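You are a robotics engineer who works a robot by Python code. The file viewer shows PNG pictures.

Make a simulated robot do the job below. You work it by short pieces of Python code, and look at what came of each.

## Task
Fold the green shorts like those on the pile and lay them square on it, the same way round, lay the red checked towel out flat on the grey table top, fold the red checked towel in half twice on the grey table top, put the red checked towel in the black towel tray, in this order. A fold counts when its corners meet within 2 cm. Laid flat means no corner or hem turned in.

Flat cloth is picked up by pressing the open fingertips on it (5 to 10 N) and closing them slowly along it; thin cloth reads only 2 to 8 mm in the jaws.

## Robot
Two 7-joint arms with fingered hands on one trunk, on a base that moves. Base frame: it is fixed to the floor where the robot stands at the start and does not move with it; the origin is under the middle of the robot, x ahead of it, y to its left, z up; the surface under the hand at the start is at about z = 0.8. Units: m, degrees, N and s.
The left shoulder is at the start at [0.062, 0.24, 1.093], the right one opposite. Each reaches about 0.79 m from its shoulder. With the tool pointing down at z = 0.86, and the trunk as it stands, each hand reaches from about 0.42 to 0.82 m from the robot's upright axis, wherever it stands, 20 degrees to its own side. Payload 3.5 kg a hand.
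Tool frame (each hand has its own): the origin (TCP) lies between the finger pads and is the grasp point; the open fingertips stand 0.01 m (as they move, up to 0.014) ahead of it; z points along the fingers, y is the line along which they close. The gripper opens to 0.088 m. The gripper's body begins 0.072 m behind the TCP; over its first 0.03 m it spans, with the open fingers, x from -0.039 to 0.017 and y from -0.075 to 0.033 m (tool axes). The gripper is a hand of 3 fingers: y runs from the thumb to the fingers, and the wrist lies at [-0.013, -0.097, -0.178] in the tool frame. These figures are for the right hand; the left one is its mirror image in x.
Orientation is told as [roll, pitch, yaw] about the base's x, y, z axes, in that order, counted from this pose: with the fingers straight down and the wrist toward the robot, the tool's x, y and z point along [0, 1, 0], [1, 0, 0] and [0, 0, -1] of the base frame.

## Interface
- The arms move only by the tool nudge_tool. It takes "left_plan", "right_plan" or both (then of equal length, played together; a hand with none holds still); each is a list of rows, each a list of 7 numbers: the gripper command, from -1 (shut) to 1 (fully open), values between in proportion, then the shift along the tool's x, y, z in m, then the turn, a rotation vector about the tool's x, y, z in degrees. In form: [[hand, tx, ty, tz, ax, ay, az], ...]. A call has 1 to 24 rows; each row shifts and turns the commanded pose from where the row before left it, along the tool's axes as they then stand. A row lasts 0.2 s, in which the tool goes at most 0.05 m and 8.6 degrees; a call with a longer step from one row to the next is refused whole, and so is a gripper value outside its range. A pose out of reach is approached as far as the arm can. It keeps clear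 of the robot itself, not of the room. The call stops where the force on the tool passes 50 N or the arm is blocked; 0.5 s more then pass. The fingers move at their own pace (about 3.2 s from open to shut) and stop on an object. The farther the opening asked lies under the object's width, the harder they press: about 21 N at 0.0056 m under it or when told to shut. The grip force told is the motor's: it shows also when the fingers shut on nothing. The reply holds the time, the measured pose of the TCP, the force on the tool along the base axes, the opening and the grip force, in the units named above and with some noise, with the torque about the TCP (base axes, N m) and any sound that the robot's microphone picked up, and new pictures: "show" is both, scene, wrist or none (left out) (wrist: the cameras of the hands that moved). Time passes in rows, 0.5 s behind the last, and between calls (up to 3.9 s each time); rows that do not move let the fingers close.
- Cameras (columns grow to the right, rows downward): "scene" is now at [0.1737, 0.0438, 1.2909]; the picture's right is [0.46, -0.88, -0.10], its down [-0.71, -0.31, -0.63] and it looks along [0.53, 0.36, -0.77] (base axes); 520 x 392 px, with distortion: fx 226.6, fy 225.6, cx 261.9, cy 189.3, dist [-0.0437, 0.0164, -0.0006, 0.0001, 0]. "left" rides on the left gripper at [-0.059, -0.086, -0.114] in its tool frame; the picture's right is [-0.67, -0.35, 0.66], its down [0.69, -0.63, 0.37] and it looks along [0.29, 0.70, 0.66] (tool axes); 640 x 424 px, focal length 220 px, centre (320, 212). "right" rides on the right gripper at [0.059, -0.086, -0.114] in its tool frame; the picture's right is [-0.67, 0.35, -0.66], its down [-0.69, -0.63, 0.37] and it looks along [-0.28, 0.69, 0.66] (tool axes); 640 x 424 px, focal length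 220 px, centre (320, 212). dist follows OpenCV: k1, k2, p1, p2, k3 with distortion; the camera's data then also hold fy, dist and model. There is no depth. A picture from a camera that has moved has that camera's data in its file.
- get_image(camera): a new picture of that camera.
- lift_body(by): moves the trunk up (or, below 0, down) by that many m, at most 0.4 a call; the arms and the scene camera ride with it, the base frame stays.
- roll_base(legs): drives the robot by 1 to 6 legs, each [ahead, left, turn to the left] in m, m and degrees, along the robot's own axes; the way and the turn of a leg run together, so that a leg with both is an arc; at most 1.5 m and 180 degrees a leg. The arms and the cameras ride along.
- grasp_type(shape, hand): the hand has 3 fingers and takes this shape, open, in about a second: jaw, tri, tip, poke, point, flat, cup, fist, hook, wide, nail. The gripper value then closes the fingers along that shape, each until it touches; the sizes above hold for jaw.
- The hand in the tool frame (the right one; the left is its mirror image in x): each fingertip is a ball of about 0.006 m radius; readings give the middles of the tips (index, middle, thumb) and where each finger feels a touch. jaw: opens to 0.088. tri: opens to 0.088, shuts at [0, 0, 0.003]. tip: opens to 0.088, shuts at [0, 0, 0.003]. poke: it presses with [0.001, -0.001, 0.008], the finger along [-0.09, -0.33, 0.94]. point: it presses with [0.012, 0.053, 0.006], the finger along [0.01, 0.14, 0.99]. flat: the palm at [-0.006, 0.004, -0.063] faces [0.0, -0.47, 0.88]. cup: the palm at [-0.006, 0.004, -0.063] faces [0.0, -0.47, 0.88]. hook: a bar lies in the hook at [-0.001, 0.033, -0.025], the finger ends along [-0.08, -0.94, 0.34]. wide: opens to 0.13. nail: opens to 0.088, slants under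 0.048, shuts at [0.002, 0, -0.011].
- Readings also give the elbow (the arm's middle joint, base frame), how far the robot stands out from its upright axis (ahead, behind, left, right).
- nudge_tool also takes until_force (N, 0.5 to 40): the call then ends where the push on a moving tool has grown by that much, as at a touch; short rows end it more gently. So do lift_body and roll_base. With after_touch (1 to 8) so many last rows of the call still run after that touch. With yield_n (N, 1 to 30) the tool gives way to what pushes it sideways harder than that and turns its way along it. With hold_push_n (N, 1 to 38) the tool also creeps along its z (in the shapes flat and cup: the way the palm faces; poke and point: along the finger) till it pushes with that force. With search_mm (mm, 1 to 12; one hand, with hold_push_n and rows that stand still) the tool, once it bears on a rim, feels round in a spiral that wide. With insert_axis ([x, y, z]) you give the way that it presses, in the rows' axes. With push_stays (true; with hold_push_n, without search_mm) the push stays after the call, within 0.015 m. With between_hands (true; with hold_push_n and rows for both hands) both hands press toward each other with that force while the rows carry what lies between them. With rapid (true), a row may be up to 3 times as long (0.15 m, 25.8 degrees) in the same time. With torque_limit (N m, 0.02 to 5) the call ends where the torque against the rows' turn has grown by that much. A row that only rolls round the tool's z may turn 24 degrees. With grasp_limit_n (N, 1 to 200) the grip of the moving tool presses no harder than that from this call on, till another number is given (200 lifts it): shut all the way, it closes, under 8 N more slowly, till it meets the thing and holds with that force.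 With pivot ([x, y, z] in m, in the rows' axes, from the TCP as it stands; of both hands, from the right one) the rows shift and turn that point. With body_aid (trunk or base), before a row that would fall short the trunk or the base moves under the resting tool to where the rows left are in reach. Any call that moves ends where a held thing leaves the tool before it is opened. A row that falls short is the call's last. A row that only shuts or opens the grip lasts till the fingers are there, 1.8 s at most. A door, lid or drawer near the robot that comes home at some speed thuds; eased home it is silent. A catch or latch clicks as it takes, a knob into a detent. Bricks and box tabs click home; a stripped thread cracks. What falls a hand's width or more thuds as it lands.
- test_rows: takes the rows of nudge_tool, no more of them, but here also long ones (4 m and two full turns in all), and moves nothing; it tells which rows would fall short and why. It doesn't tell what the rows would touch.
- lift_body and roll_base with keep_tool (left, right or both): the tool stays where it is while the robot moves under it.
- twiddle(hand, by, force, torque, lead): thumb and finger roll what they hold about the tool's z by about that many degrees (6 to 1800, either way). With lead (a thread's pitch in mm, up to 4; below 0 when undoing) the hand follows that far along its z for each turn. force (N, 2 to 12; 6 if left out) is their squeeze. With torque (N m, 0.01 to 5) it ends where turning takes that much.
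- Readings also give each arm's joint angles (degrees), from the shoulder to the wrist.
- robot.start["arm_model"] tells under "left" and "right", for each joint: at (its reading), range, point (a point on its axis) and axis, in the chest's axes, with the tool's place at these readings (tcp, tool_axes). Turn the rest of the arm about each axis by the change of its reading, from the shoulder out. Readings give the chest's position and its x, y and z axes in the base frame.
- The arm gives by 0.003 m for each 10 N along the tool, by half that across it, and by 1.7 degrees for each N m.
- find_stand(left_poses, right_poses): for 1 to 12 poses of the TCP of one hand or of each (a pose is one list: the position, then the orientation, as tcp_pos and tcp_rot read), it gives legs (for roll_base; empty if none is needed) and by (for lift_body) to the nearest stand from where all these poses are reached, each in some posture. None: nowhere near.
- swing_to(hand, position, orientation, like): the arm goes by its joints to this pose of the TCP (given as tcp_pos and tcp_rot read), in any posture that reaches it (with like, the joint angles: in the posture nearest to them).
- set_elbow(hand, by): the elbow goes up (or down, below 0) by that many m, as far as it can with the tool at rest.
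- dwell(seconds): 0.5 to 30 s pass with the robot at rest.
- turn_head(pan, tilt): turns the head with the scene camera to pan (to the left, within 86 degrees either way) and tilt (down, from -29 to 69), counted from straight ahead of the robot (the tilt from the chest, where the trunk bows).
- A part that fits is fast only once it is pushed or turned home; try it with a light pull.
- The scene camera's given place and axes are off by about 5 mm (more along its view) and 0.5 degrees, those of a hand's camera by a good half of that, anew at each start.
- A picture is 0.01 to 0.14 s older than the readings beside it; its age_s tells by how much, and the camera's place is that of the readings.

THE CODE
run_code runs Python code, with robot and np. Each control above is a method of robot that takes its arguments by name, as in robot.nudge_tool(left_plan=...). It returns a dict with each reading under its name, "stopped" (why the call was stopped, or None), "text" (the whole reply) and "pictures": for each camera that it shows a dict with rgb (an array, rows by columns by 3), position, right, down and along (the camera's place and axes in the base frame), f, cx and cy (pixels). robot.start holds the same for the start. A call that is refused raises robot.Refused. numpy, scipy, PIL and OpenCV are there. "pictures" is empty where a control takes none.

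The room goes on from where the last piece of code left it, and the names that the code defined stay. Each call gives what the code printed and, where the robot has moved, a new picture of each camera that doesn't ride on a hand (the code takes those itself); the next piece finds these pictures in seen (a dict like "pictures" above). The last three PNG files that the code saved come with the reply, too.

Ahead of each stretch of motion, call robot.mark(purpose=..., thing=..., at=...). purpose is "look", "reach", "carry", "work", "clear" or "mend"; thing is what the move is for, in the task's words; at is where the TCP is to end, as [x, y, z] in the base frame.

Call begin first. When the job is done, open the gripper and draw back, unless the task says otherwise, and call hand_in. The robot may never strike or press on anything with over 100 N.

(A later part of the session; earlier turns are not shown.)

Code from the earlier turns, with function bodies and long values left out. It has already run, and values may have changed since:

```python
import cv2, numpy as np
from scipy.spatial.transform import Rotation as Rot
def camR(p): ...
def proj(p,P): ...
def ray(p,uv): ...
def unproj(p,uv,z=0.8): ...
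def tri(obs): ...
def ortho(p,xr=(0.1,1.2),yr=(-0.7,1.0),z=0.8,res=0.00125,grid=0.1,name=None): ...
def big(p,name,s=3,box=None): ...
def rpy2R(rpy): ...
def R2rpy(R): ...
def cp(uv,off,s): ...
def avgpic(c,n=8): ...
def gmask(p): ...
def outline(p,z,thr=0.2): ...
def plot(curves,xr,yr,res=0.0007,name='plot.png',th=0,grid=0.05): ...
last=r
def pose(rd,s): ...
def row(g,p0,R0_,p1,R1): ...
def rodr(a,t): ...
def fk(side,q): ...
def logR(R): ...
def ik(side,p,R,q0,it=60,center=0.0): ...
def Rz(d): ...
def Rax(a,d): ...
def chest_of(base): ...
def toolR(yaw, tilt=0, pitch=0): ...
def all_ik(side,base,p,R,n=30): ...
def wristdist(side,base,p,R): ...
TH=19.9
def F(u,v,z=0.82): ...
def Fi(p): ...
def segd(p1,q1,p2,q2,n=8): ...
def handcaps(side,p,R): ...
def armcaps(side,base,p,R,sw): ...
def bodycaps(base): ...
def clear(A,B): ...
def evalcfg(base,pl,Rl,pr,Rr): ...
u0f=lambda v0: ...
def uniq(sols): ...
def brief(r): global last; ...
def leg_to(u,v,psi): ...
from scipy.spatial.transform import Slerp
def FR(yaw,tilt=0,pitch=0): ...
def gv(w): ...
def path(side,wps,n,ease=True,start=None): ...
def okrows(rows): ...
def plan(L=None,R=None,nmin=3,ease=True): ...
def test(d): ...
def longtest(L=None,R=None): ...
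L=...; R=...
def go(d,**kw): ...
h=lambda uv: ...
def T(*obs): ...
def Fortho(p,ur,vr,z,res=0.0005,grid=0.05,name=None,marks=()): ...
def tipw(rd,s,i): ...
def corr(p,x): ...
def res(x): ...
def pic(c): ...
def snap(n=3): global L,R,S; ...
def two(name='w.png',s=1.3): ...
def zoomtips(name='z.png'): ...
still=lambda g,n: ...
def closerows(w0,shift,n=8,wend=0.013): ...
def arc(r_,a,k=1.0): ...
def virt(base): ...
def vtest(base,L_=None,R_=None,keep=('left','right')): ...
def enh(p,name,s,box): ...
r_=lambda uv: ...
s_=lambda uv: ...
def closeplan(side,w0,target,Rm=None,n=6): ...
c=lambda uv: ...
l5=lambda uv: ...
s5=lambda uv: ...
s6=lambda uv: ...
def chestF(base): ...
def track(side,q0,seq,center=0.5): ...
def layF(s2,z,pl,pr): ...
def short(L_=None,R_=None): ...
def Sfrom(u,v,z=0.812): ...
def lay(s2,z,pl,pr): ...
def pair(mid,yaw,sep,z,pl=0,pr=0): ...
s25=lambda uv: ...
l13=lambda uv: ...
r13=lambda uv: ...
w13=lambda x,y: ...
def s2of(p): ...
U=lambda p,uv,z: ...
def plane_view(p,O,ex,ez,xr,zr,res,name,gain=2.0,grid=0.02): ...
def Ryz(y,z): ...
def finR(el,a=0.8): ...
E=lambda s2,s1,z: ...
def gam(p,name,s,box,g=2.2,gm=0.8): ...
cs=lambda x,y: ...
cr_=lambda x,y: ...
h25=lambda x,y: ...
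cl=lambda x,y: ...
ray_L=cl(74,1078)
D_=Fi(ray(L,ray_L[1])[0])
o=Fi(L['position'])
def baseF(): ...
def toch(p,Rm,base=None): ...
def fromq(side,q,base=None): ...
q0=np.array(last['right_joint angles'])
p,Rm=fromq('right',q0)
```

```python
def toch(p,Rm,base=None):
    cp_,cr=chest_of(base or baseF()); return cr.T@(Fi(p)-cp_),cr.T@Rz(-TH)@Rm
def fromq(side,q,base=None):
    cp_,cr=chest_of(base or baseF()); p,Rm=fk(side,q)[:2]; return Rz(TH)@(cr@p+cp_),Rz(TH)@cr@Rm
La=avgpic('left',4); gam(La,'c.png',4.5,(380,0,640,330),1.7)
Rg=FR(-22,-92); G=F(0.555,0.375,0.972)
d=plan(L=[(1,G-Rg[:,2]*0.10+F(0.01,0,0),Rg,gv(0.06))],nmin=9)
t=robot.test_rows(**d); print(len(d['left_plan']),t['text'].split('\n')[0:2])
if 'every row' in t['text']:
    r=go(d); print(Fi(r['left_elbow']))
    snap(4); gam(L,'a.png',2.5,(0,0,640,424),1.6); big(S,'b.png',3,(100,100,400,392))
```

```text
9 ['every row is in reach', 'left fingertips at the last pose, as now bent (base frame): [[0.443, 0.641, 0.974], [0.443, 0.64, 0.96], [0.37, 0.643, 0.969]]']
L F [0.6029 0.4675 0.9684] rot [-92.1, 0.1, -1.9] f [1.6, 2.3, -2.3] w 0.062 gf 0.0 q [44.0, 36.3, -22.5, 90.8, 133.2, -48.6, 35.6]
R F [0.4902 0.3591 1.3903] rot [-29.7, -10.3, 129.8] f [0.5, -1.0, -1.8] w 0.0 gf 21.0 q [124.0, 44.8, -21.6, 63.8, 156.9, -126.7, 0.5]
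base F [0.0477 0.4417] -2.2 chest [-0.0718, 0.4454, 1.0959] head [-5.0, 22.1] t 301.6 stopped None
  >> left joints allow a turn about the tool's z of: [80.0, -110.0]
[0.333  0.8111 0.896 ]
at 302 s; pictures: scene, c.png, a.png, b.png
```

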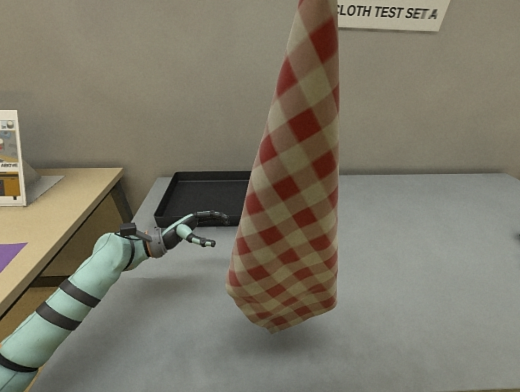

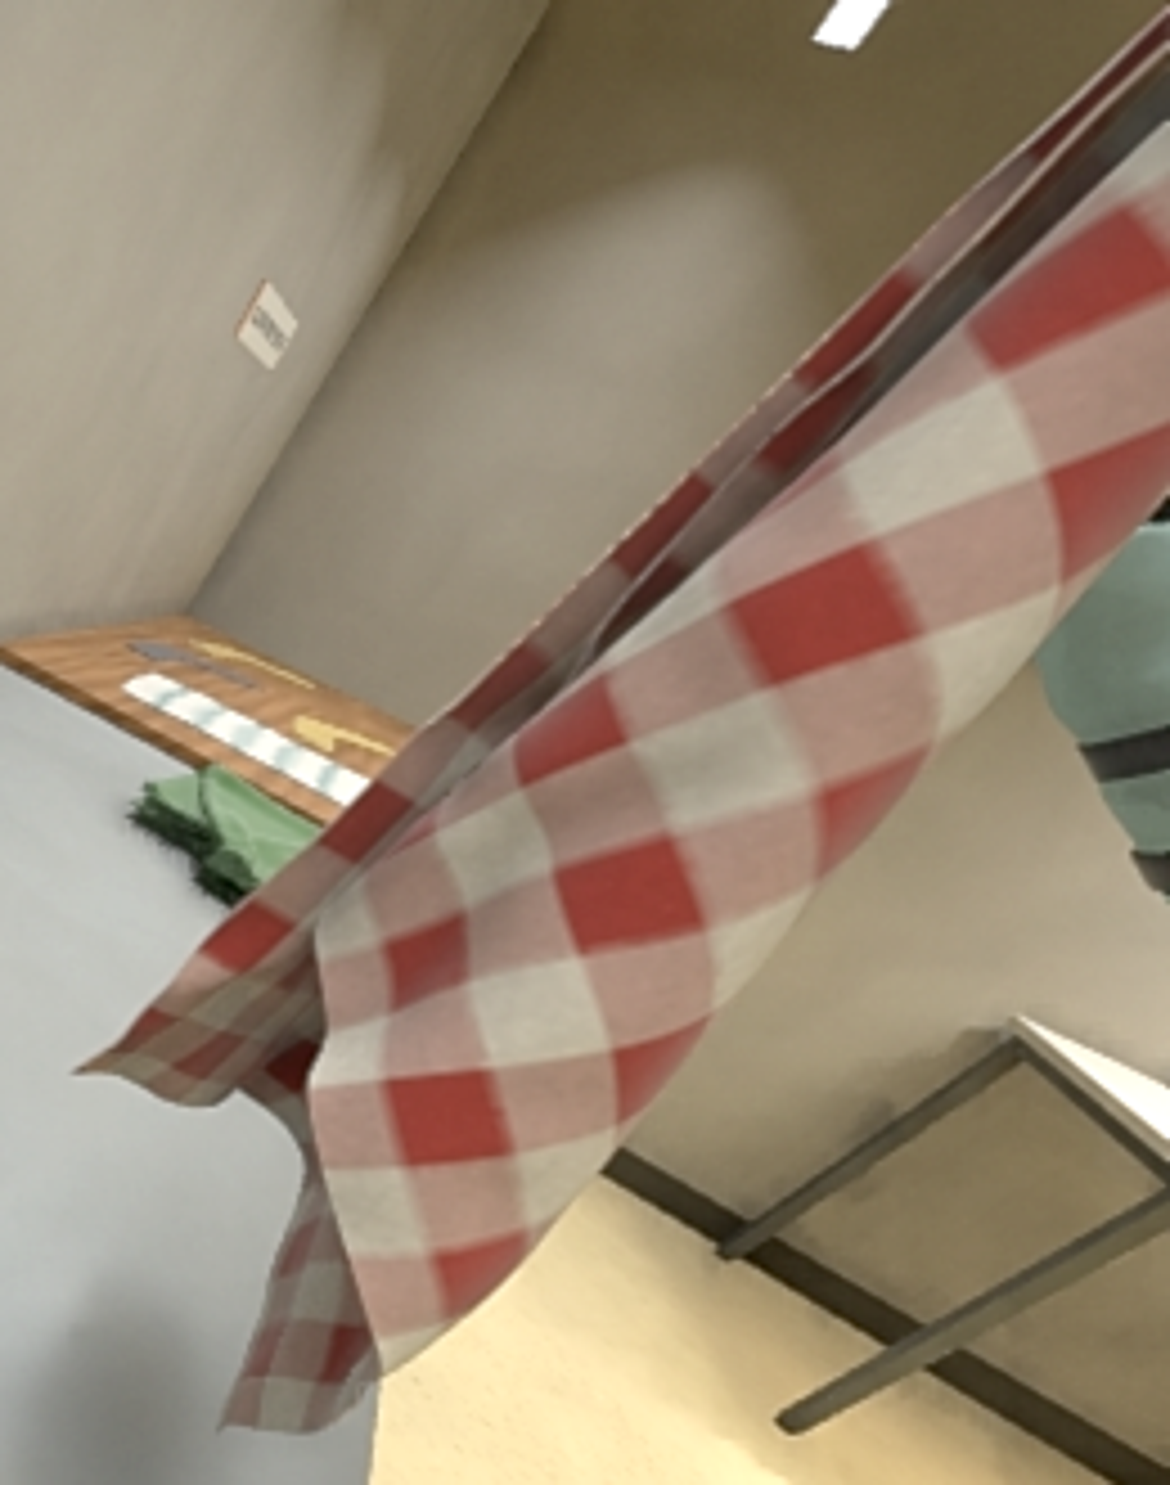

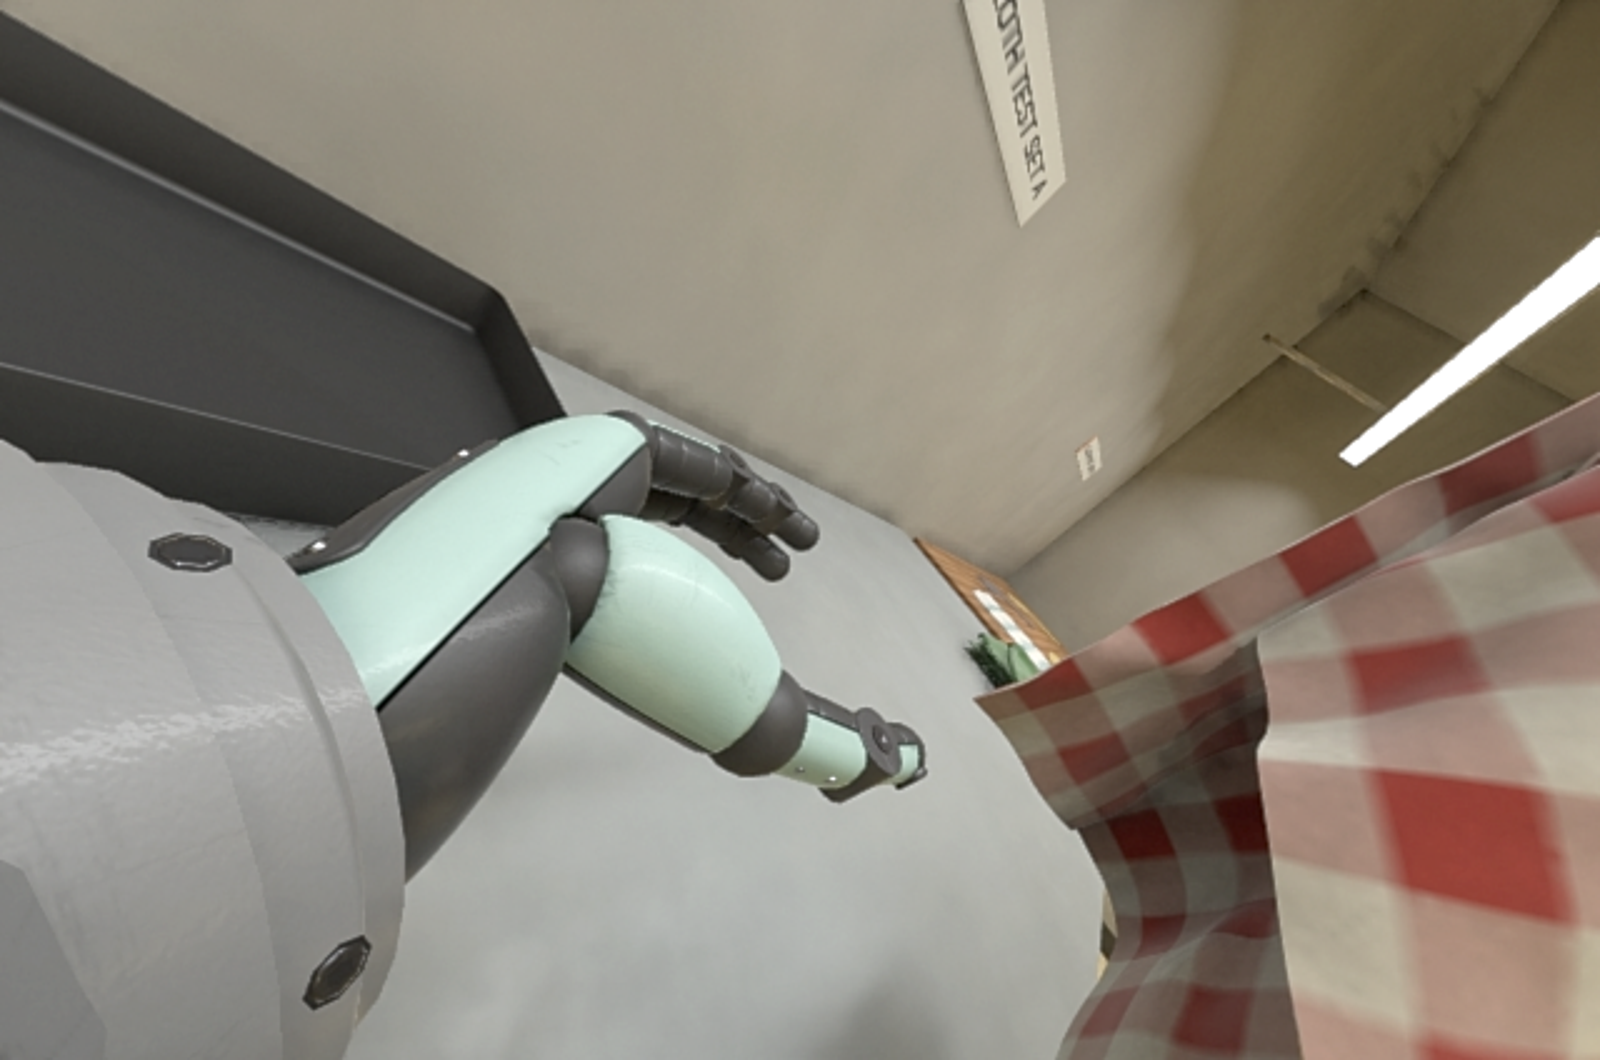

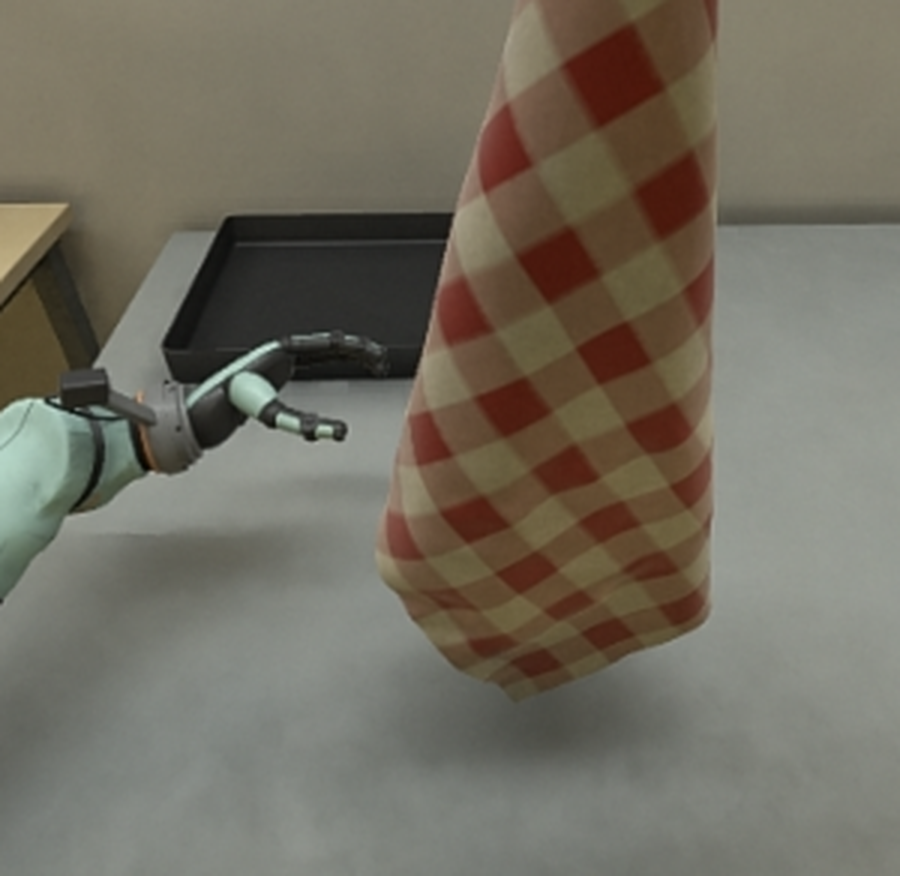

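```python
ca=lambda x,y:(La,cp((x,y),(380,0),4.5)); cb=lambda x,y:(L,cp((x,y),(0,0),2.5))
Q={}
for k,o in dict(c=(ca(74,1072),cb(972,698)),e1=(ca(196,950),cb(1132,622)),e2=(ca(250,903),cb(1198,594)),s1=(ca(215,1105),cb(1072,828)),e0=(ca(150,1012),cb(1060,660))).items():
    X,e=T(*o); Q[k]=X; print(k,X,e,np.linalg.norm(F(*X)-pose(last,'right')[0]).round(3))
gam(L,'a.png',7,(370,220,520,360),2.0)
```

```text
c [0.5643 0.3984 0.9707] [0.0026, 0.0026] 0.428
e1 [0.5539 0.3815 1.0278] [0.0016, 0.0016] 0.369
e2 [0.5488 0.3767 1.0496] [0.0015, 0.0015] 0.346
s1 [0.5033 0.3238 0.952 ] [0.0026, 0.0026] 0.44
e0 [0.556  0.3872 1.0016] [0.0035, 0.0035] 0.395
at 302 s; pictures: a.png
```

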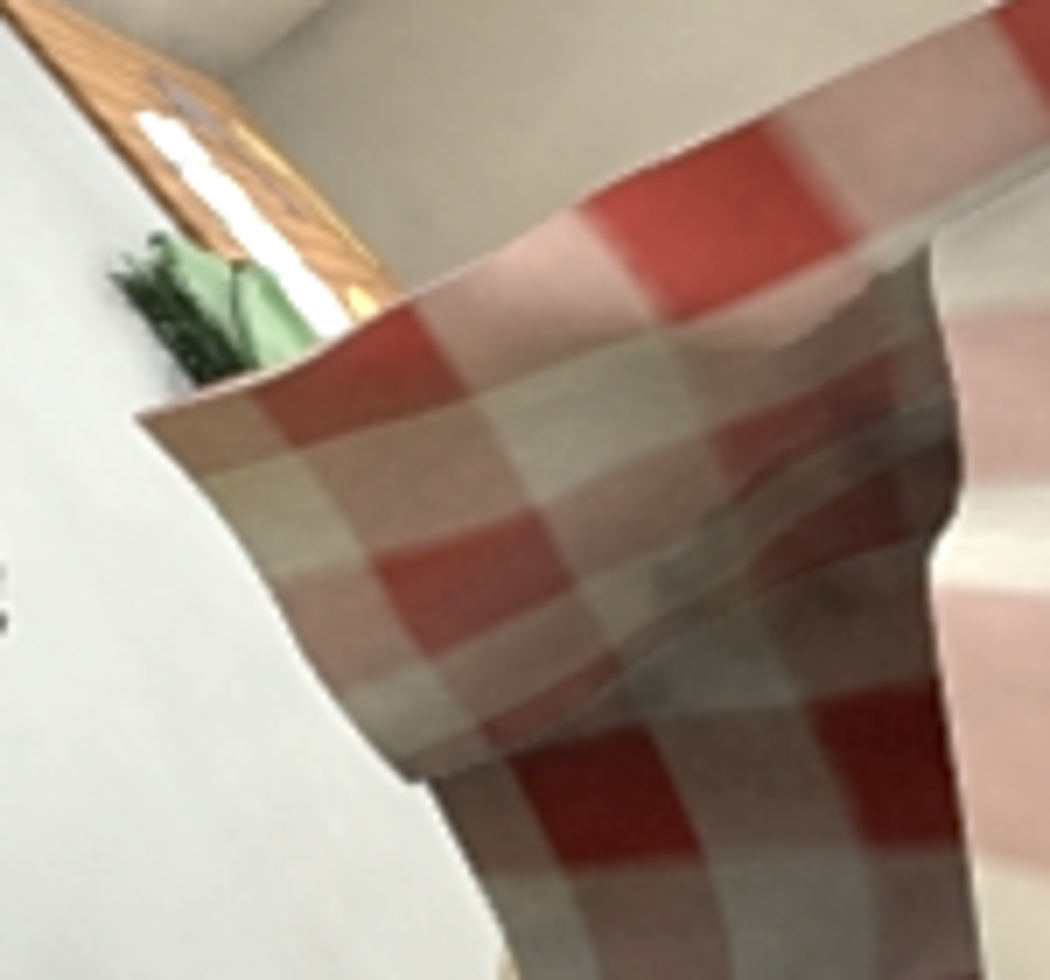

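```python
r=robot.set_elbow(hand='left',by=0.10); brief(r); print(Fi(r['left_elbow']))
Rg=FR(-34,-92); G=F(0.551,0.382,0.982)
d=plan(L=[(0.55,G-Rg[:,2]*0.04,Rg,gv(0.05)),(1,G,Rg,gv(0.045))],nmin=8)
t=robot.test_rows(**d); print(len(d['left_plan']),t['text'].split('\n')[0:2])
if 'every row' in t['text']:
    Lb=L
    r=go(d); print(Fi(r['left_elbow']))
    snap(3); gam(L,'a.png',4,(220,140,520,380),1.7); big(S,'b.png',3,(100,100,400,392))
```

```text
L F [0.6028 0.4673 0.9688] rot [-92.1, 0.1, -1.9] f [2.1, 4.5, -1.3] w 0.062 gf 0.1 q [52.5, 49.4, -42.3, 91.4, 160.6, -35.0, 12.0]
R F [0.4902 0.3592 1.3902] rot [-29.7, -10.3, 129.8] f [0.4, -1.3, -2.0] w 0.0 gf 20.4 q [123.9, 44.8, -21.6, 63.9, 156.9, -126.6, 0.5]
base F [0.0477 0.4417] -2.2 chest [-0.072, 0.4454, 1.0961] head [-5.0, 22.1] t 306.7 stopped None
  >> left hand out of reach, approached as far as the arm can: row 1
[0.3523 0.8498 0.954 ]
8 ['every row is in reach', 'left fingertips at the last pose, as now bent (base frame): [[0.422, 0.535, 0.987], [0.422, 0.535, 0.973], [0.351, 0.553, 0.982]]']
L F [0.5511 0.3825 0.9813] rot [-91.9, 0.1, -14.0] f [1.0, 4.9, -2.3] w 0.0438 gf 0.0 q [53.2, 34.7, -36.9, 92.2, 139.1, -44.3, 32.2]
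R F [0.4901 0.3588 1.3903] rot [-29.7, -10.3, 129.8] f [-0.7, -1.2, -1.7] w 0.0 gf 21.1 q [124.0, 44.8, -21.6, 63.8, 156.9, -126.7, 0.5]
base F [0.0477 0.4417] -2.2 chest [-0.0718, 0.4451, 1.0959] head [-5.0, 22.1] t 308.7 stopped None
  >> left joints allow a turn about the tool's z of: [80.0, -110.0]
[0.3678 0.7868 0.918 ]
at 309 s; pictures: scene, a.png, b.png
```

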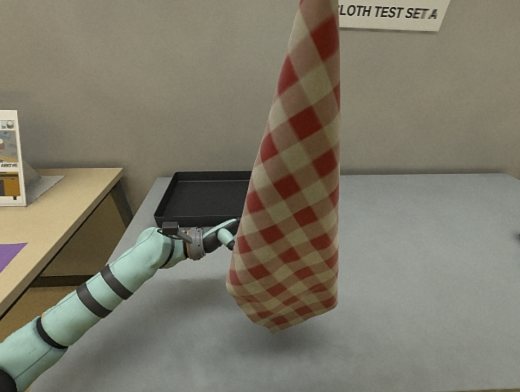

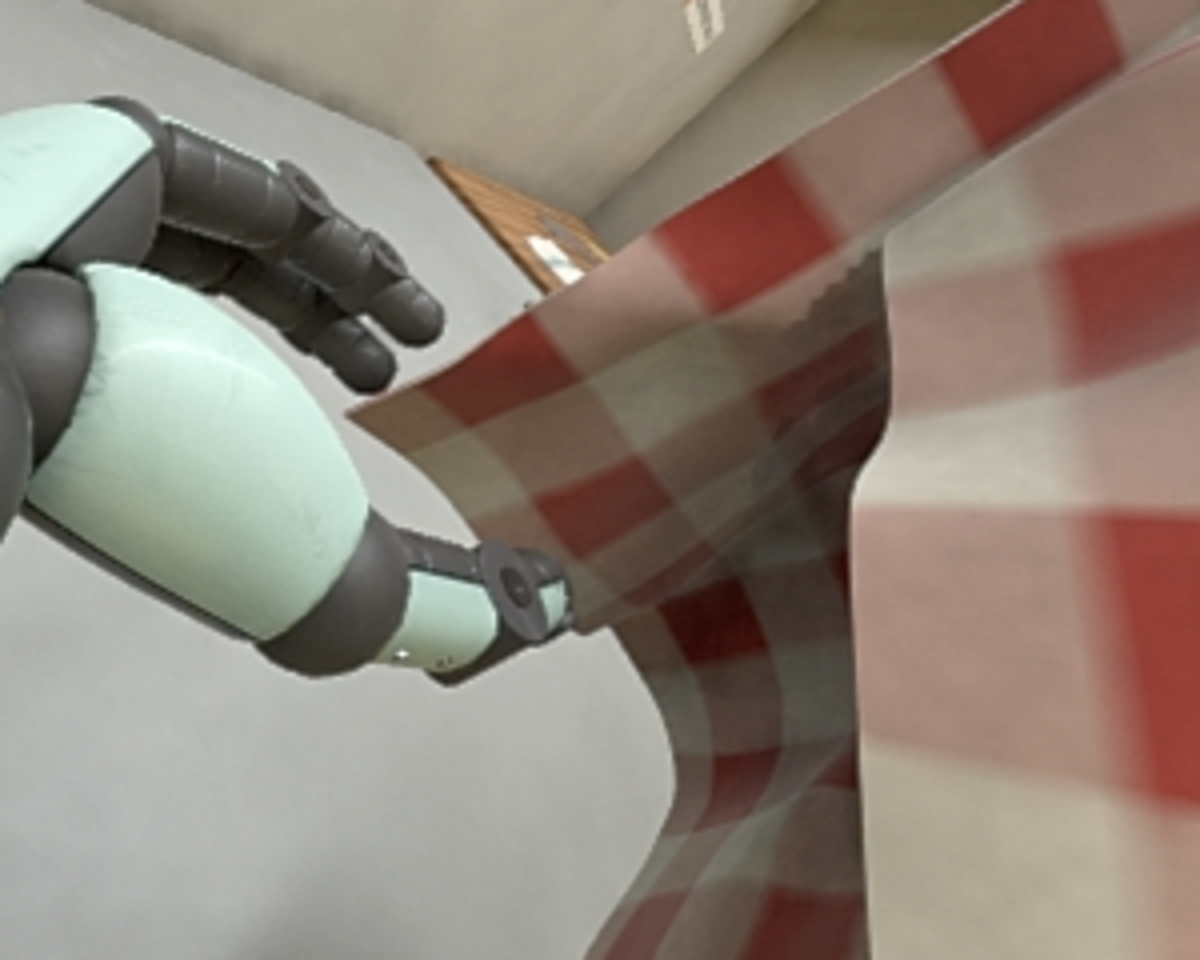

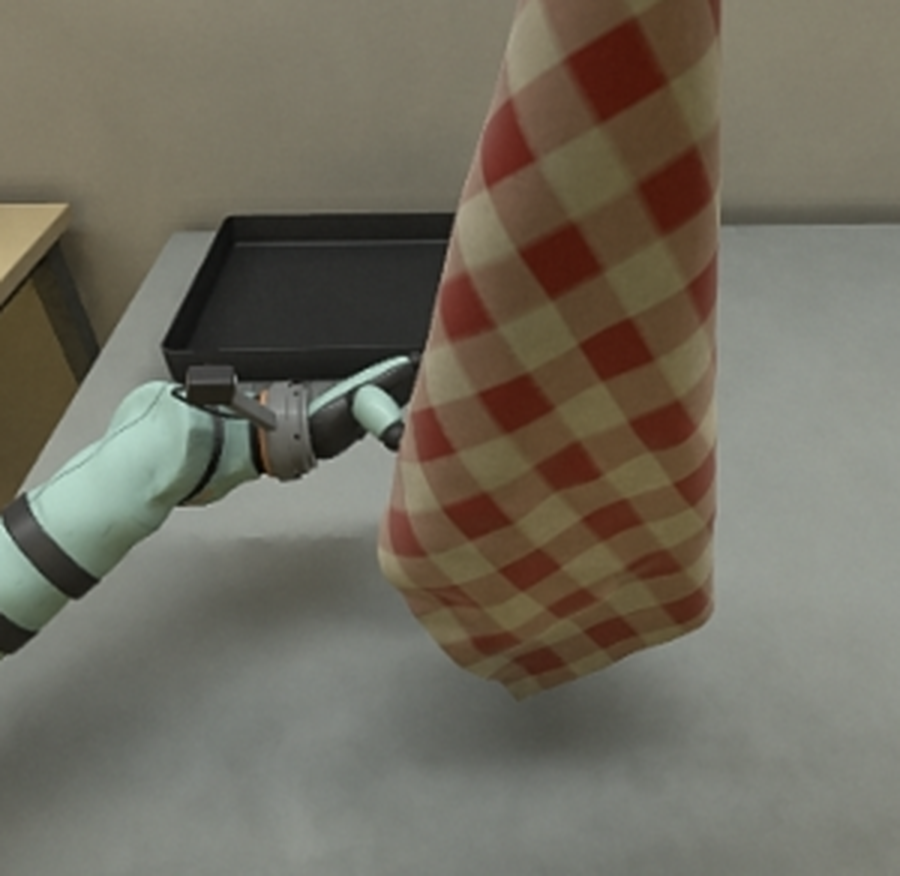

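```python
cc=lambda x,y:(L,cp((x,y),(220,140),4)); cb=lambda x,y:(Lb,cp((x,y),(370,220),7))
p0,R0=pose(last,'left')
for k,o in dict(c=(cb(134,415),cc(345,414)),m=(cb(295,447),cc(470,428)),r=(cb(468,398),cc(583,378)),w=(cb(372,558),cc(533,503)),e=(cb(413,303),cc(533,315))).items():
    X,e=T(*o); print(k,X,e,(R0.T@(F(*X)-p0)).round(4))
print(proj(L,p0)*4-np.array([220,140])*4)
```

```text
c [0.5674 0.3735 0.965 ] [0.0008, 0.0008] [ 0.0162  0.0186 -0.0022]
m [0.5508 0.3566 0.9767] [0.0006, 0.0006] [0.0053 0.0142 0.0215]
r [0.5435 0.3575 1.0003] [0.0011, 0.0011] [-0.0182  0.0076  0.0256]
w [0.5312 0.3418 0.9719] [0.0001, 0.0001] [0.0109 0.0062 0.0445]
e [0.5576 0.3737 1.0044] [0.0007, 0.0007] [-0.023   0.0103  0.0044]
[447.3339 439.6242]
at 309 s; pictures: none, as the robot has not moved
```

```python
G=p0+R0@np.array([0.001,0.014,0.015])
d=plan(L=[(1,G,R0,gv(0.036))],nmin=3)
d['left_plan']+=[[gv(0.025),0,0,0,0,0,0],[gv(0.014),0,0,0,0,0,0]]+still(-1,2)
r=go(d); print(Fi(r['left_elbow']))
snap(2); gam(L,'a.png',4,(220,140,520,380),1.7)
q0=np.array(last['right_joint angles'])
p,Rm=fromq('right',q0); print(Fi(p),R2rpy(Rm))
for yaw,tilt,pitch in [(225,0,-65),(210,0,-65),(200,0,-60),(200,-20,-60),(180,-30,-50),(215,20,-65)]:
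    q,e=ik('right',*toch(F(0.62,0.20,1.18),FR(yaw,tilt,pitch)),[100,50,-35,80,110,-80,-130],center=0.3)
    Rf=Rz(-TH)@FR(yaw,tilt,pitch)
    print(yaw,tilt,pitch,q.round(),round(e,4),'z',Rf[:,2].round(2),'nc',(-0.64*Rf[:,1]+0.77*Rf[:,0]).round(2))
```

```text
L F [0.5541 0.3619 0.9813] rot [-91.9, 0.1, -14.0] f [0.2, 5.1, -1.5] w 0.0 gf 20.8 q [55.1, 32.1, -38.3, 90.1, 137.4, -42.9, 32.2]
R F [0.4902 0.3587 1.3904] rot [-29.7, -10.3, 129.8] f [-0.5, -1.1, -1.6] w 0.0 gf 21.0 q [124.0, 44.8, -21.6, 63.8, 156.9, -126.6, 0.5]
base F [0.0477 0.4417] -2.2 chest [-0.0717, 0.4451, 1.0959] head [-5.0, 22.1] t 312.8 stopped None
  >> left_mean force: [-0.13, 5.25, -1.4]
  >> right_mean force: [-0.57, -1.09, -1.56]
  >> left joints allow a turn about the tool's z of: [80.0, -110.0]
[0.3756 0.7702 0.918 ]
[0.4858 0.3594 1.3922] [-29.9925 -10.268  130.1183]
225 0 -65 [  95.   69.  -37.   87.  143. -123. -140.] 0.0002 z [ 0.64  0.64 -0.42] nc [ 0.74 -0.35  0.58]
210 0 -65 [ 100.   72.  -46.   93.  137. -116. -125.] 0.0002 z [ 0.78  0.45 -0.42] nc [ 0.62 -0.53  0.58]
200 0 -60 [ 109.   71.  -57.   91.  140. -119. -114.] 0.0002 z [ 0.81  0.3  -0.5 ] nc [ 0.56 -0.61  0.55]
200 -20 -60 [ 100.   69.  -43.   81.  150. -124. -130.] 0.0003 z [ 0.65  0.6  -0.47] nc [ 0.76 -0.49  0.42]
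180 -30 -50 [ 106.   68.  -52.   75.  158. -126. -117.] 0.0 z [ 0.66  0.5  -0.56] nc [ 0.71 -0.67  0.24]
215 20 -65 [ 109.   73.  -58.  100.  128. -115. -110.] 0.0001 z [ 0.89  0.21 -0.4 ] nc [ 0.44 -0.57  0.69]
at 313 s; pictures: scene, a.png
```

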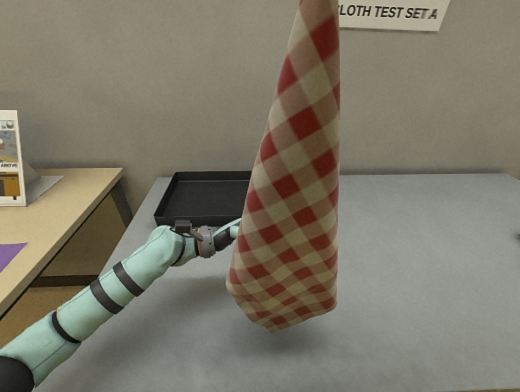

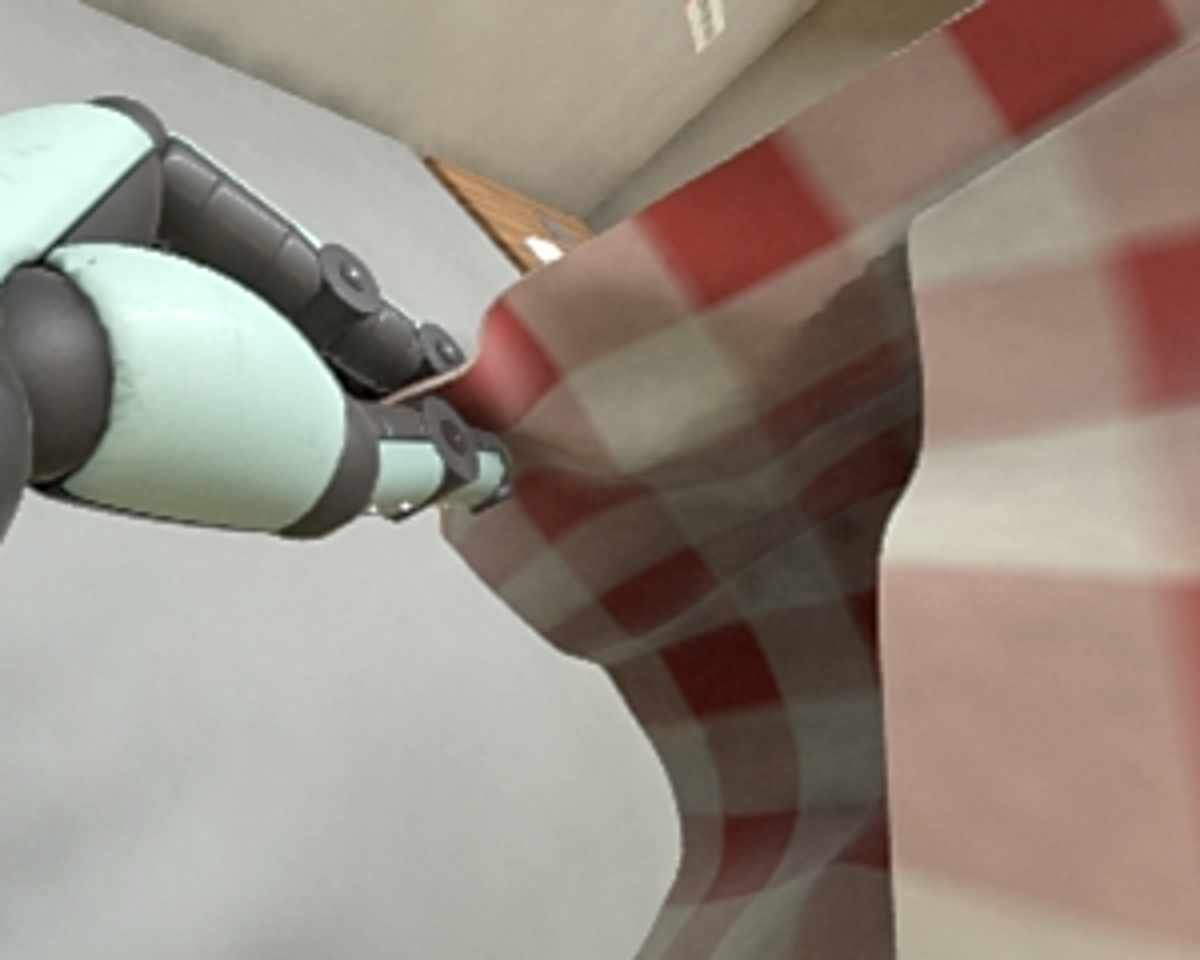

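```python
snap(3); two('w.png'); big(S,'s.png',2)
for s in ('left','right'):
    p,Rm=pose(last,s); print(s,Fi(p),(Rz(-TH)@Rm).round(2))
print(last['text'])
```

```text
left [0.5541 0.3619 0.9813] [[-0.02  0.83 -0.56]
 [-0.03 -0.56 -0.83]
 [-1.   -0.    0.03]]
right [0.4902 0.3587 1.3904] [[-0.85 -0.33  0.41]
 [-0.21  0.93  0.31]
 [-0.49  0.18 -0.85]]
clock: 312.8
left_tcp_pos: [0.3978, 0.5289, 0.9813]
left_tcp_rot: [-91.9, 0.1, -14.0]
left_ft_force: [0.2, 5.1, -1.5]
left_mean force: [-0.13, 5.25, -1.4]
left_torque: [0.26, 0.06, -0.22]
left_gripper_width: 0.0
left_grip_force: 20.8
left_shape: jaw
left_fingertips: [[-0.0053, 0.0039, 0.0043], [0.0073, 0.0014, 0.0028], [-0.0004, -0.0044, 0.0039]]
left_joint angles: [55.1, 32.1, -38.3, 90.1, 137.4, -42.9, 32.2]
left_elbow: [0.091, 0.852, 0.918]
right_tcp_pos: [0.3388, 0.5041, 1.3904]
right_tcp_rot: [-29.7, -10.3, 129.8]
right_ft_force: [-0.5, -1.1, -1.6]
right_mean force: [-0.57, -1.09, -1.56]
right_torque: [0.24, -0.08, 0.03]
right_gripper_width: 0.0
right_grip_force: 21.0
right_shape: jaw
right_fingertips: [[0.0096, -0.0006, 0.0009], [-0.0077, 0.0092, 0.0052], [-0.0034, 0.0062, -0.002]]
right_joint angles: [124.0, 44.8, -21.6, 63.8, 156.9, -126.6, 0.5]
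right_elbow: [0.31, 0.246, 1.273]
left joints allow a turn about the tool's z of: [80.0, -110.0]
trunk travel left (down, up): [-0.176, 0.279]
robot x, y, heading: [-0.1055, 0.4316, 17.7]
stands out: [0.58, 0.26, 0.42, 0.38]
chest position: [-0.0717, 0.4451, 1.0959]
chest axes: [[0.9333, 0.2933, -0.2073], [-0.2998, 0.954, 0.0], [0.1978, 0.0621, 0.9783]]
head pan, tilt: [-5.0, 22.1]
at 313 s; pictures: w.png, s.png
```

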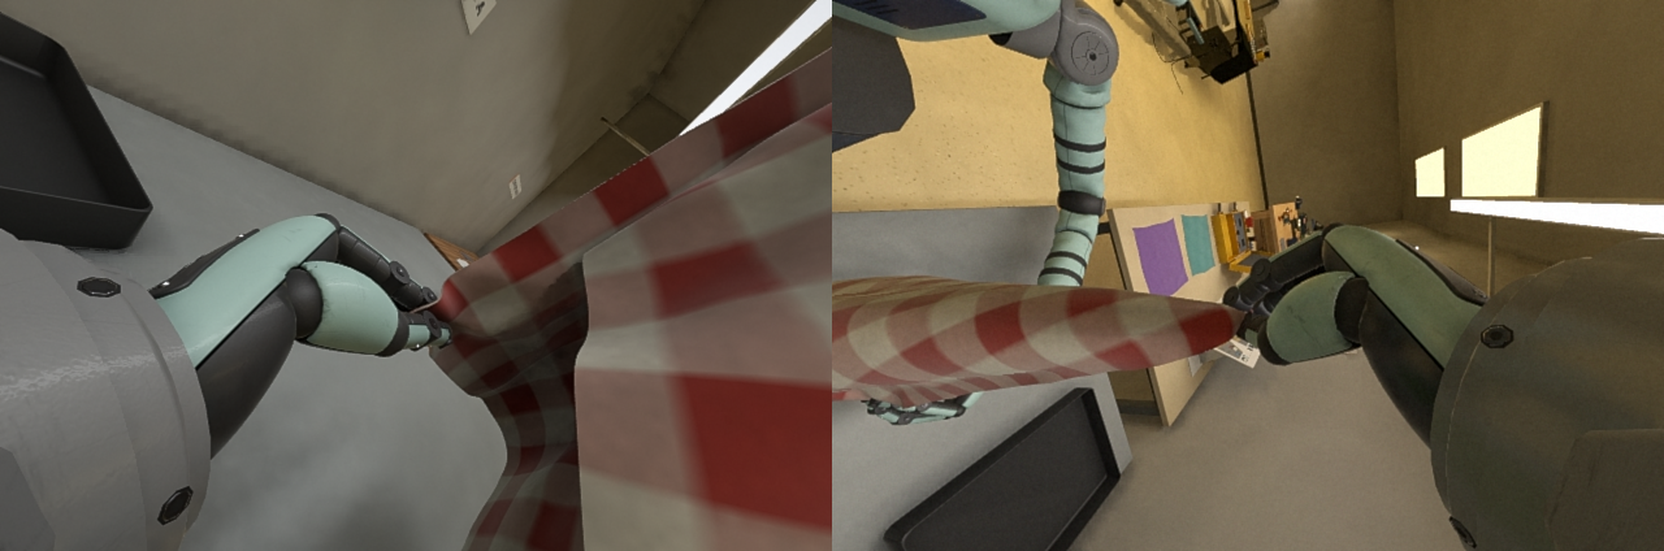

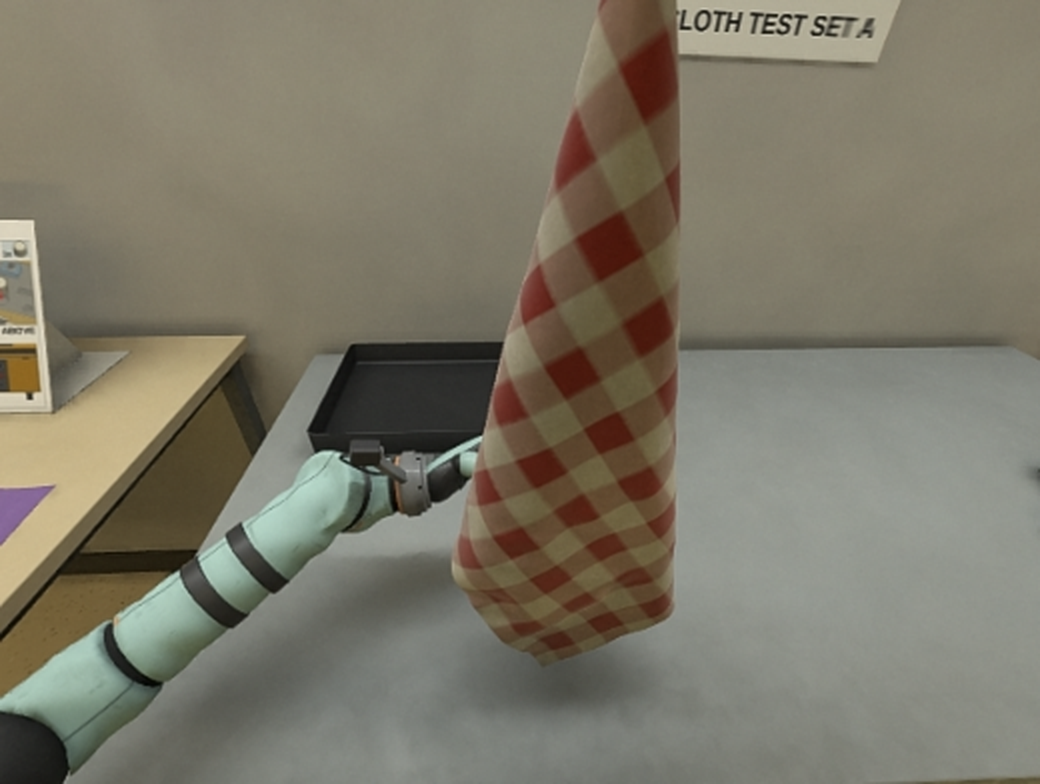

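```python
def rows_from(side,poses,g):
    p,Rm=pose(last,side); rows=[]
    gs=g if hasattr(g,'__len__') else [g]*len(poses)
    for (p1,R1),gg in zip(poses,gs):
        rows.append(row(gg,p,Rm,p1,R1)); p,Rm=np.array(p1),R1
    return rows
def ease(n): 
    s=np.arange(1,n+1)/n; return 0.55*s+0.45*(0.5-0.5*np.cos(np.pi*s))
q0=np.array(last['right_joint angles'])
for yaw,pit,pos in ((210,-65,(0.62,0.24,1.18)),(200,-60,(0.62,0.24,1.18)),(210,-55,(0.62,0.24,1.18)),(225,-65,(0.62,0.24,1.18))):
    q1,e=ik('right',*toch(F(*pos),FR(yaw,0,pit)),[100,72,-46,93,137,-116,-125],center=0.3); print(yaw,pit,q1.round(0),e)
q1,e=ik('right',*toch(F(0.62,0.24,1.18),FR(210,0,-65)),[100,72,-46,93,137,-116,-125],center=0.3)
for s in np.linspace(0,1,11):
    p,Rm=fromq('right',q0+s*(q1-q0)); A=Rz(-TH)@Rm
    print(round(s,1),Fi(p).round(3),'y',A[:,1].round(2),'z',A[:,2].round(2))
```

```text
210 -65 [ 104.   68.  -49.   94.  135. -114. -121.] 0.0001598318141905916
200 -60 [ 113.   67.  -60.   91.  139. -117. -110.] 0.00018356424522209544
210 -55 [ 114.   65.  -61.   85.  146. -123. -119.] 0.00024544763527121783
225 -65 [  98.   66.  -41.   89.  140. -120. -136.] 0.00020158232540285563
0.0 [0.486 0.359 1.392] y [-0.34  0.92  0.18] z [ 0.42  0.32 -0.85]
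0.1 [0.508 0.348 1.375] y [-0.4   0.91  0.04] z [ 0.54  0.28 -0.79]
0.2 [0.529 0.336 1.357] y [-0.45  0.89 -0.11] z [ 0.65  0.24 -0.72]
0.3 [0.548 0.323 1.339] y [-0.49  0.83 -0.27] z [ 0.73  0.22 -0.65]
0.4 [0.566 0.311 1.321] y [-0.5   0.75 -0.43] z [ 0.79  0.21 -0.57]
0.5 [0.581 0.298 1.301] y [-0.51  0.64 -0.57] z [ 0.84  0.22 -0.5 ]
0.6 [0.594 0.286 1.28 ] y [-0.5  0.5 -0.7] z [ 0.86  0.24 -0.44]
0.7 [0.605 0.274 1.258] y [-0.48  0.34 -0.81] z [ 0.87  0.28 -0.4 ]
0.8 [0.613 0.263 1.233] y [-0.46  0.16 -0.87] z [ 0.86  0.34 -0.39]
0.9 [0.618 0.251 1.208] y [-0.42 -0.02 -0.91] z [ 0.83  0.39 -0.39]
1.0 [0.62 0.24 1.18] y [-0.37 -0.21 -0.91] z [ 0.79  0.45 -0.42]
at 313 s; pictures: none, as the robot has not moved
```

```python
q1,e=ik('right',*toch(F(0.62,0.24,1.18),FR(215,0,-62)),[100,72,-46,93,137,-116,-125],center=0.3); print(q1.round(0))
n=21; ss=ease(n)
pR0,RR0=pose(last,'right'); pL0,RL0=pose(last,'left')
pf,Rf=fromq('right',q0); dp=pR0-pf; dR=Rot.from_matrix(RR0@Rf.T).as_rotvec()
PR=[];PL=[]
d0=Fi(pL0)-Fi(pR0); d0n=d0/np.linalg.norm(d0); d1=np.array([0,1,0.]); om=np.arccos(d0n@d1)
sl=Slerp([0,0.5,1],Rot.from_matrix([RL0,FR(-12,-52,15),FR(0,-12,38)]))
for s in ss:
    p,Rm=fromq('right',q0+s*(q1-q0)); p=p+dp*(1-s); Rm=Rot.from_rotvec(dR*(1-s)).as_matrix()@Rm
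    PR.append((p,Rm))
    d=(np.sin((1-s)*om)*d0n+np.sin(s*om)*d1)/np.sin(om)
    ln=0.400+0.014*np.exp(-s/0.08)
    PL.append((F(*(Fi(p)+ln*d)),sl(min(s,1)).as_matrix()))
for a,b in zip(PL[::2],PR[::2]): print(Fi(a[0]).round(3),Fi(b[0]).round(3))
d={'left_plan':rows_from('left',PL,-1),'right_plan':rows_from('right',PR,-1)}
print([okrows(v) for v in d.values()]); test(d)
ql=np.array(last['left_joint angles'])
for a in PL[::2]:
    ql,e=ik('left',*toch(*a),ql,center=0.1); pts=fk('left',ql)[2]; cp_,cr=chest_of(baseF()); print(ql.round(0),round(e,4),'elbow',(cr@pts[3]+cp_).round(3))
```

```text
[ 105.   67.  -50.   90.  140. -118. -126.]
[0.56  0.377 0.981] [0.497 0.355 1.385]
[0.574 0.414 0.979] [0.512 0.347 1.373]
[0.59  0.457 0.979] [0.531 0.336 1.357]
[0.606 0.505 0.986] [0.551 0.323 1.339]
[0.62  0.551 1.003] [0.571 0.309 1.317]
[0.63  0.592 1.029] [0.588 0.295 1.294]
[0.634 0.622 1.062] [0.602 0.281 1.269]
[0.634 0.64  1.098] [0.612 0.268 1.243]
[0.631 0.647 1.131] [0.617 0.257 1.219]
[0.626 0.646 1.159] [0.62  0.247 1.197]
[0.62 0.64 1.18] [0.62 0.24 1.18]
[np.True_, np.True_]
21 rows: ['every row is in reach']
[ 53.  31. -33.  90. 132. -47.  37.] 0.0001 elbow [0.369 0.772 0.909]
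[ 51.  35. -29.  93. 126. -50.  40.] 0.0 elbow [0.36  0.794 0.913]
[ 49.  40. -25.  96. 121. -52.  42.] 0.0 elbow [0.351 0.821 0.922]
[ 48.  47. -21.  99. 115. -53.  44.] 0.0 elbow [0.34  0.851 0.937]
[ 47.  54. -17. 102. 109. -53.  47.] 0.0 elbow [0.329 0.879 0.96 ]
[ 47.  61. -15. 106. 102. -53.  51.] 0.0 elbow [0.318 0.904 0.99 ]
[ 49.  68. -14. 110.  92. -54.  60.] 0.0 elbow [0.31  0.923 1.025]
[ 53.  74. -14. 115.  84. -59.  69.] 0.0 elbow [0.306 0.932 1.058]
[ 59.  77. -17. 119.  77. -67.  78.] 0.0 elbow [0.309 0.933 1.084]
[ 67.  78. -20. 122.  74. -76.  85.] 0.0 elbow [0.318 0.927 1.104]
[ 73.  77. -24. 124.  72. -85.  90.] 0.0 elbow [0.33  0.918 1.118]
at 313 s; pictures: scene
```

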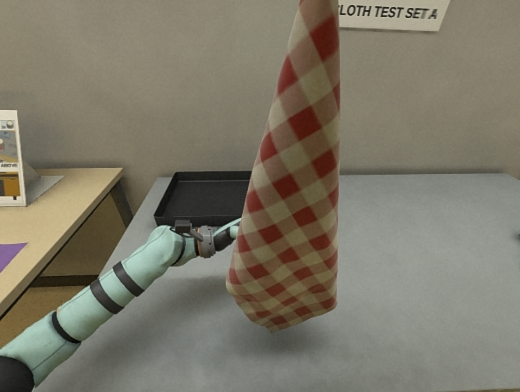

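```python
b=0.03*np.sin(np.pi*ss)
PL2=[(p+np.array([0,0,k]),Rm) for (p,Rm),k in zip(PL,b)]; PR2=[(p+np.array([0,0,k]),Rm) for (p,Rm),k in zip(PR,b)]
d2={'left_plan':rows_from('left',PL2,-1),'right_plan':rows_from('right',PR2,-1)}
t=robot.test_rows(**d2); ok='every row is in reach' in t['text']; print(ok)
robot.mark(purpose='work',thing='red checked towel (spread it between the hands)',at=list(map(float,PR[-1][0])))
r=go(d2 if ok else d)
snap(2); two('w.png'); big(S,'s.png',2)
```

```text
True
L F [0.6205 0.6403 1.1797] rot [-12.1, -38.1, 19.6] f [-1.0, 3.6, -1.3] w 0.0 gf 21.6 q [83.4, 86.1, -38.3, 124.9, 71.0, -75.5, 93.9]
R F [0.6218 0.24   1.1805] rot [0.5, 61.8, -124.5] f [0.4, -0.4, -1.5] w 0.0 gf 21.0 q [95.7, 58.0, -30.4, 89.2, 142.2, -139.5, -111.5]
base F [0.0477 0.4417] -2.2 chest [-0.072, 0.4454, 1.0958] head [-5.0, 22.1] t 318.3 stopped None
  >> left joints allow a turn about the tool's z of: [140.0, -50.0]
  >> right joints allow a turn about the tool's z of: [160.0, -70.0]
at 318 s; pictures: scene, w.png, s.png
```

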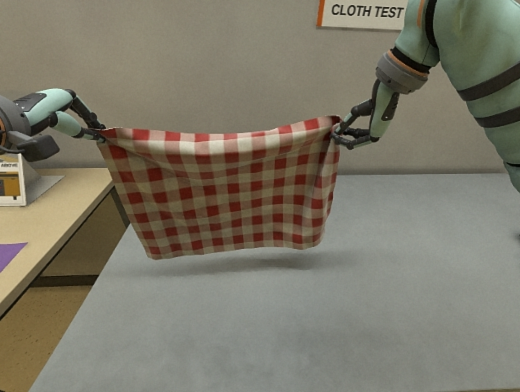

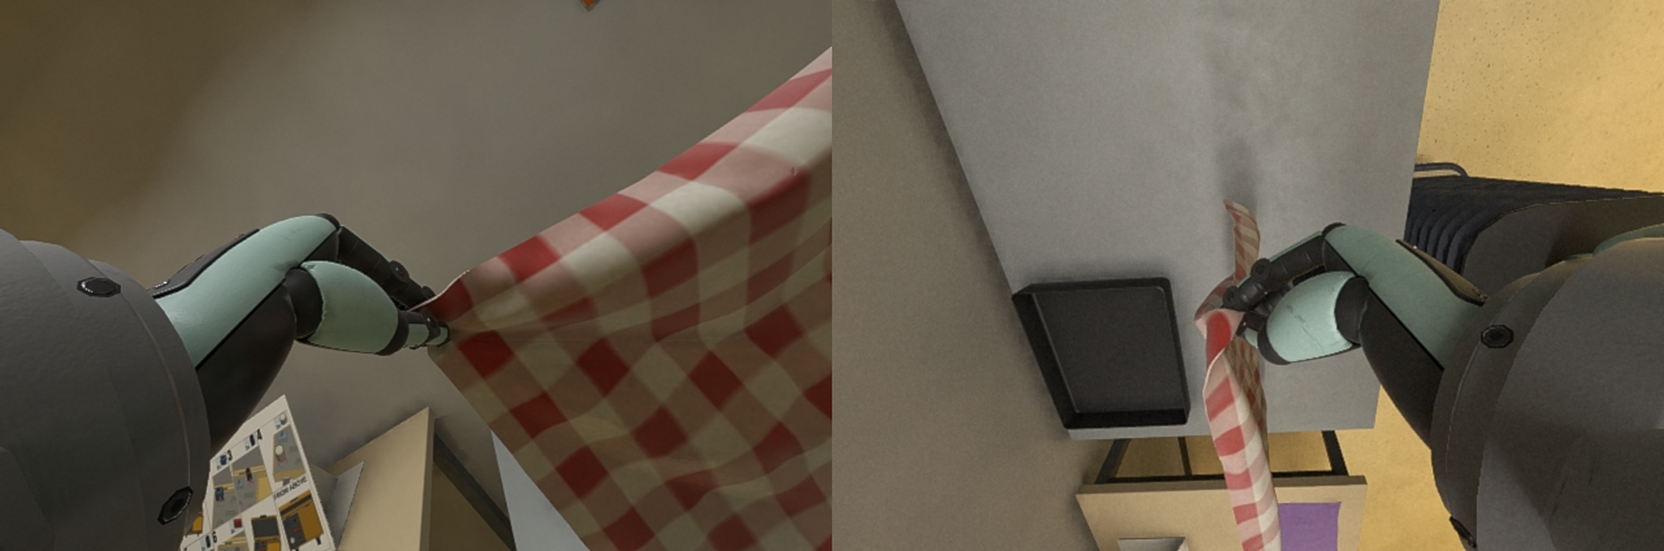

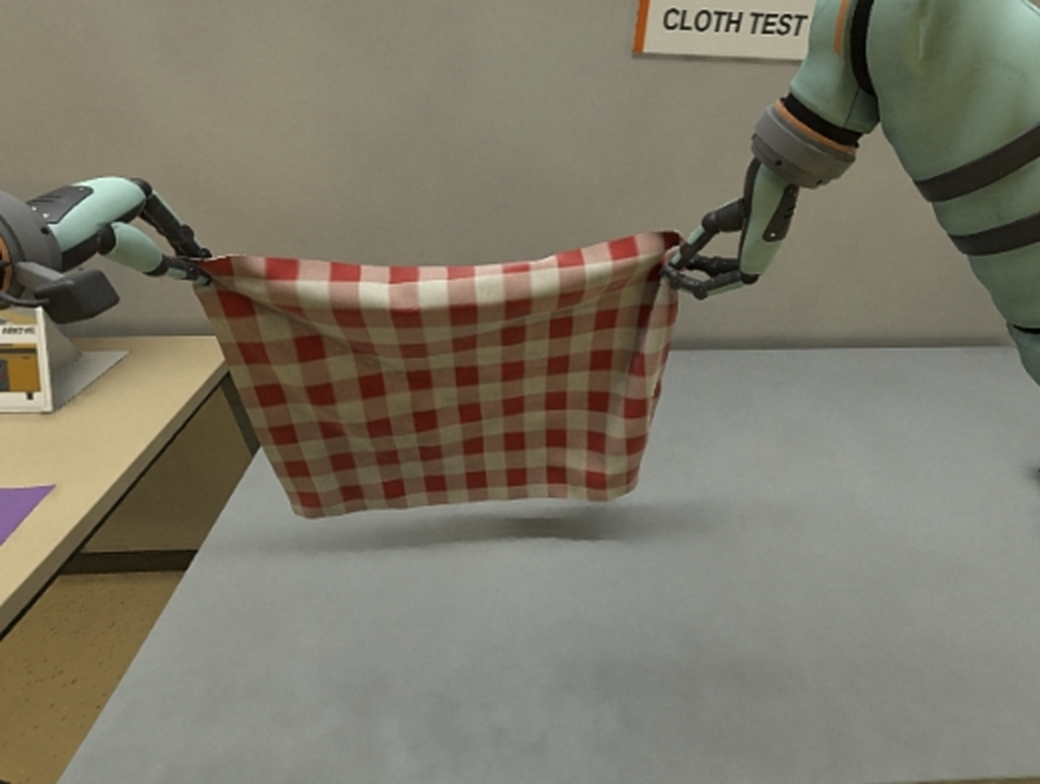

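```python
snap(4)
gam(S,'a.png',6,(270,90,400,270),0.8); gam(S,'b.png',6,(70,100,220,280),0.8); gam(R,'c.png',4,(220,130,420,400),0.8)
```

```text
at 321 s; pictures: a.png, b.png, c.png
```

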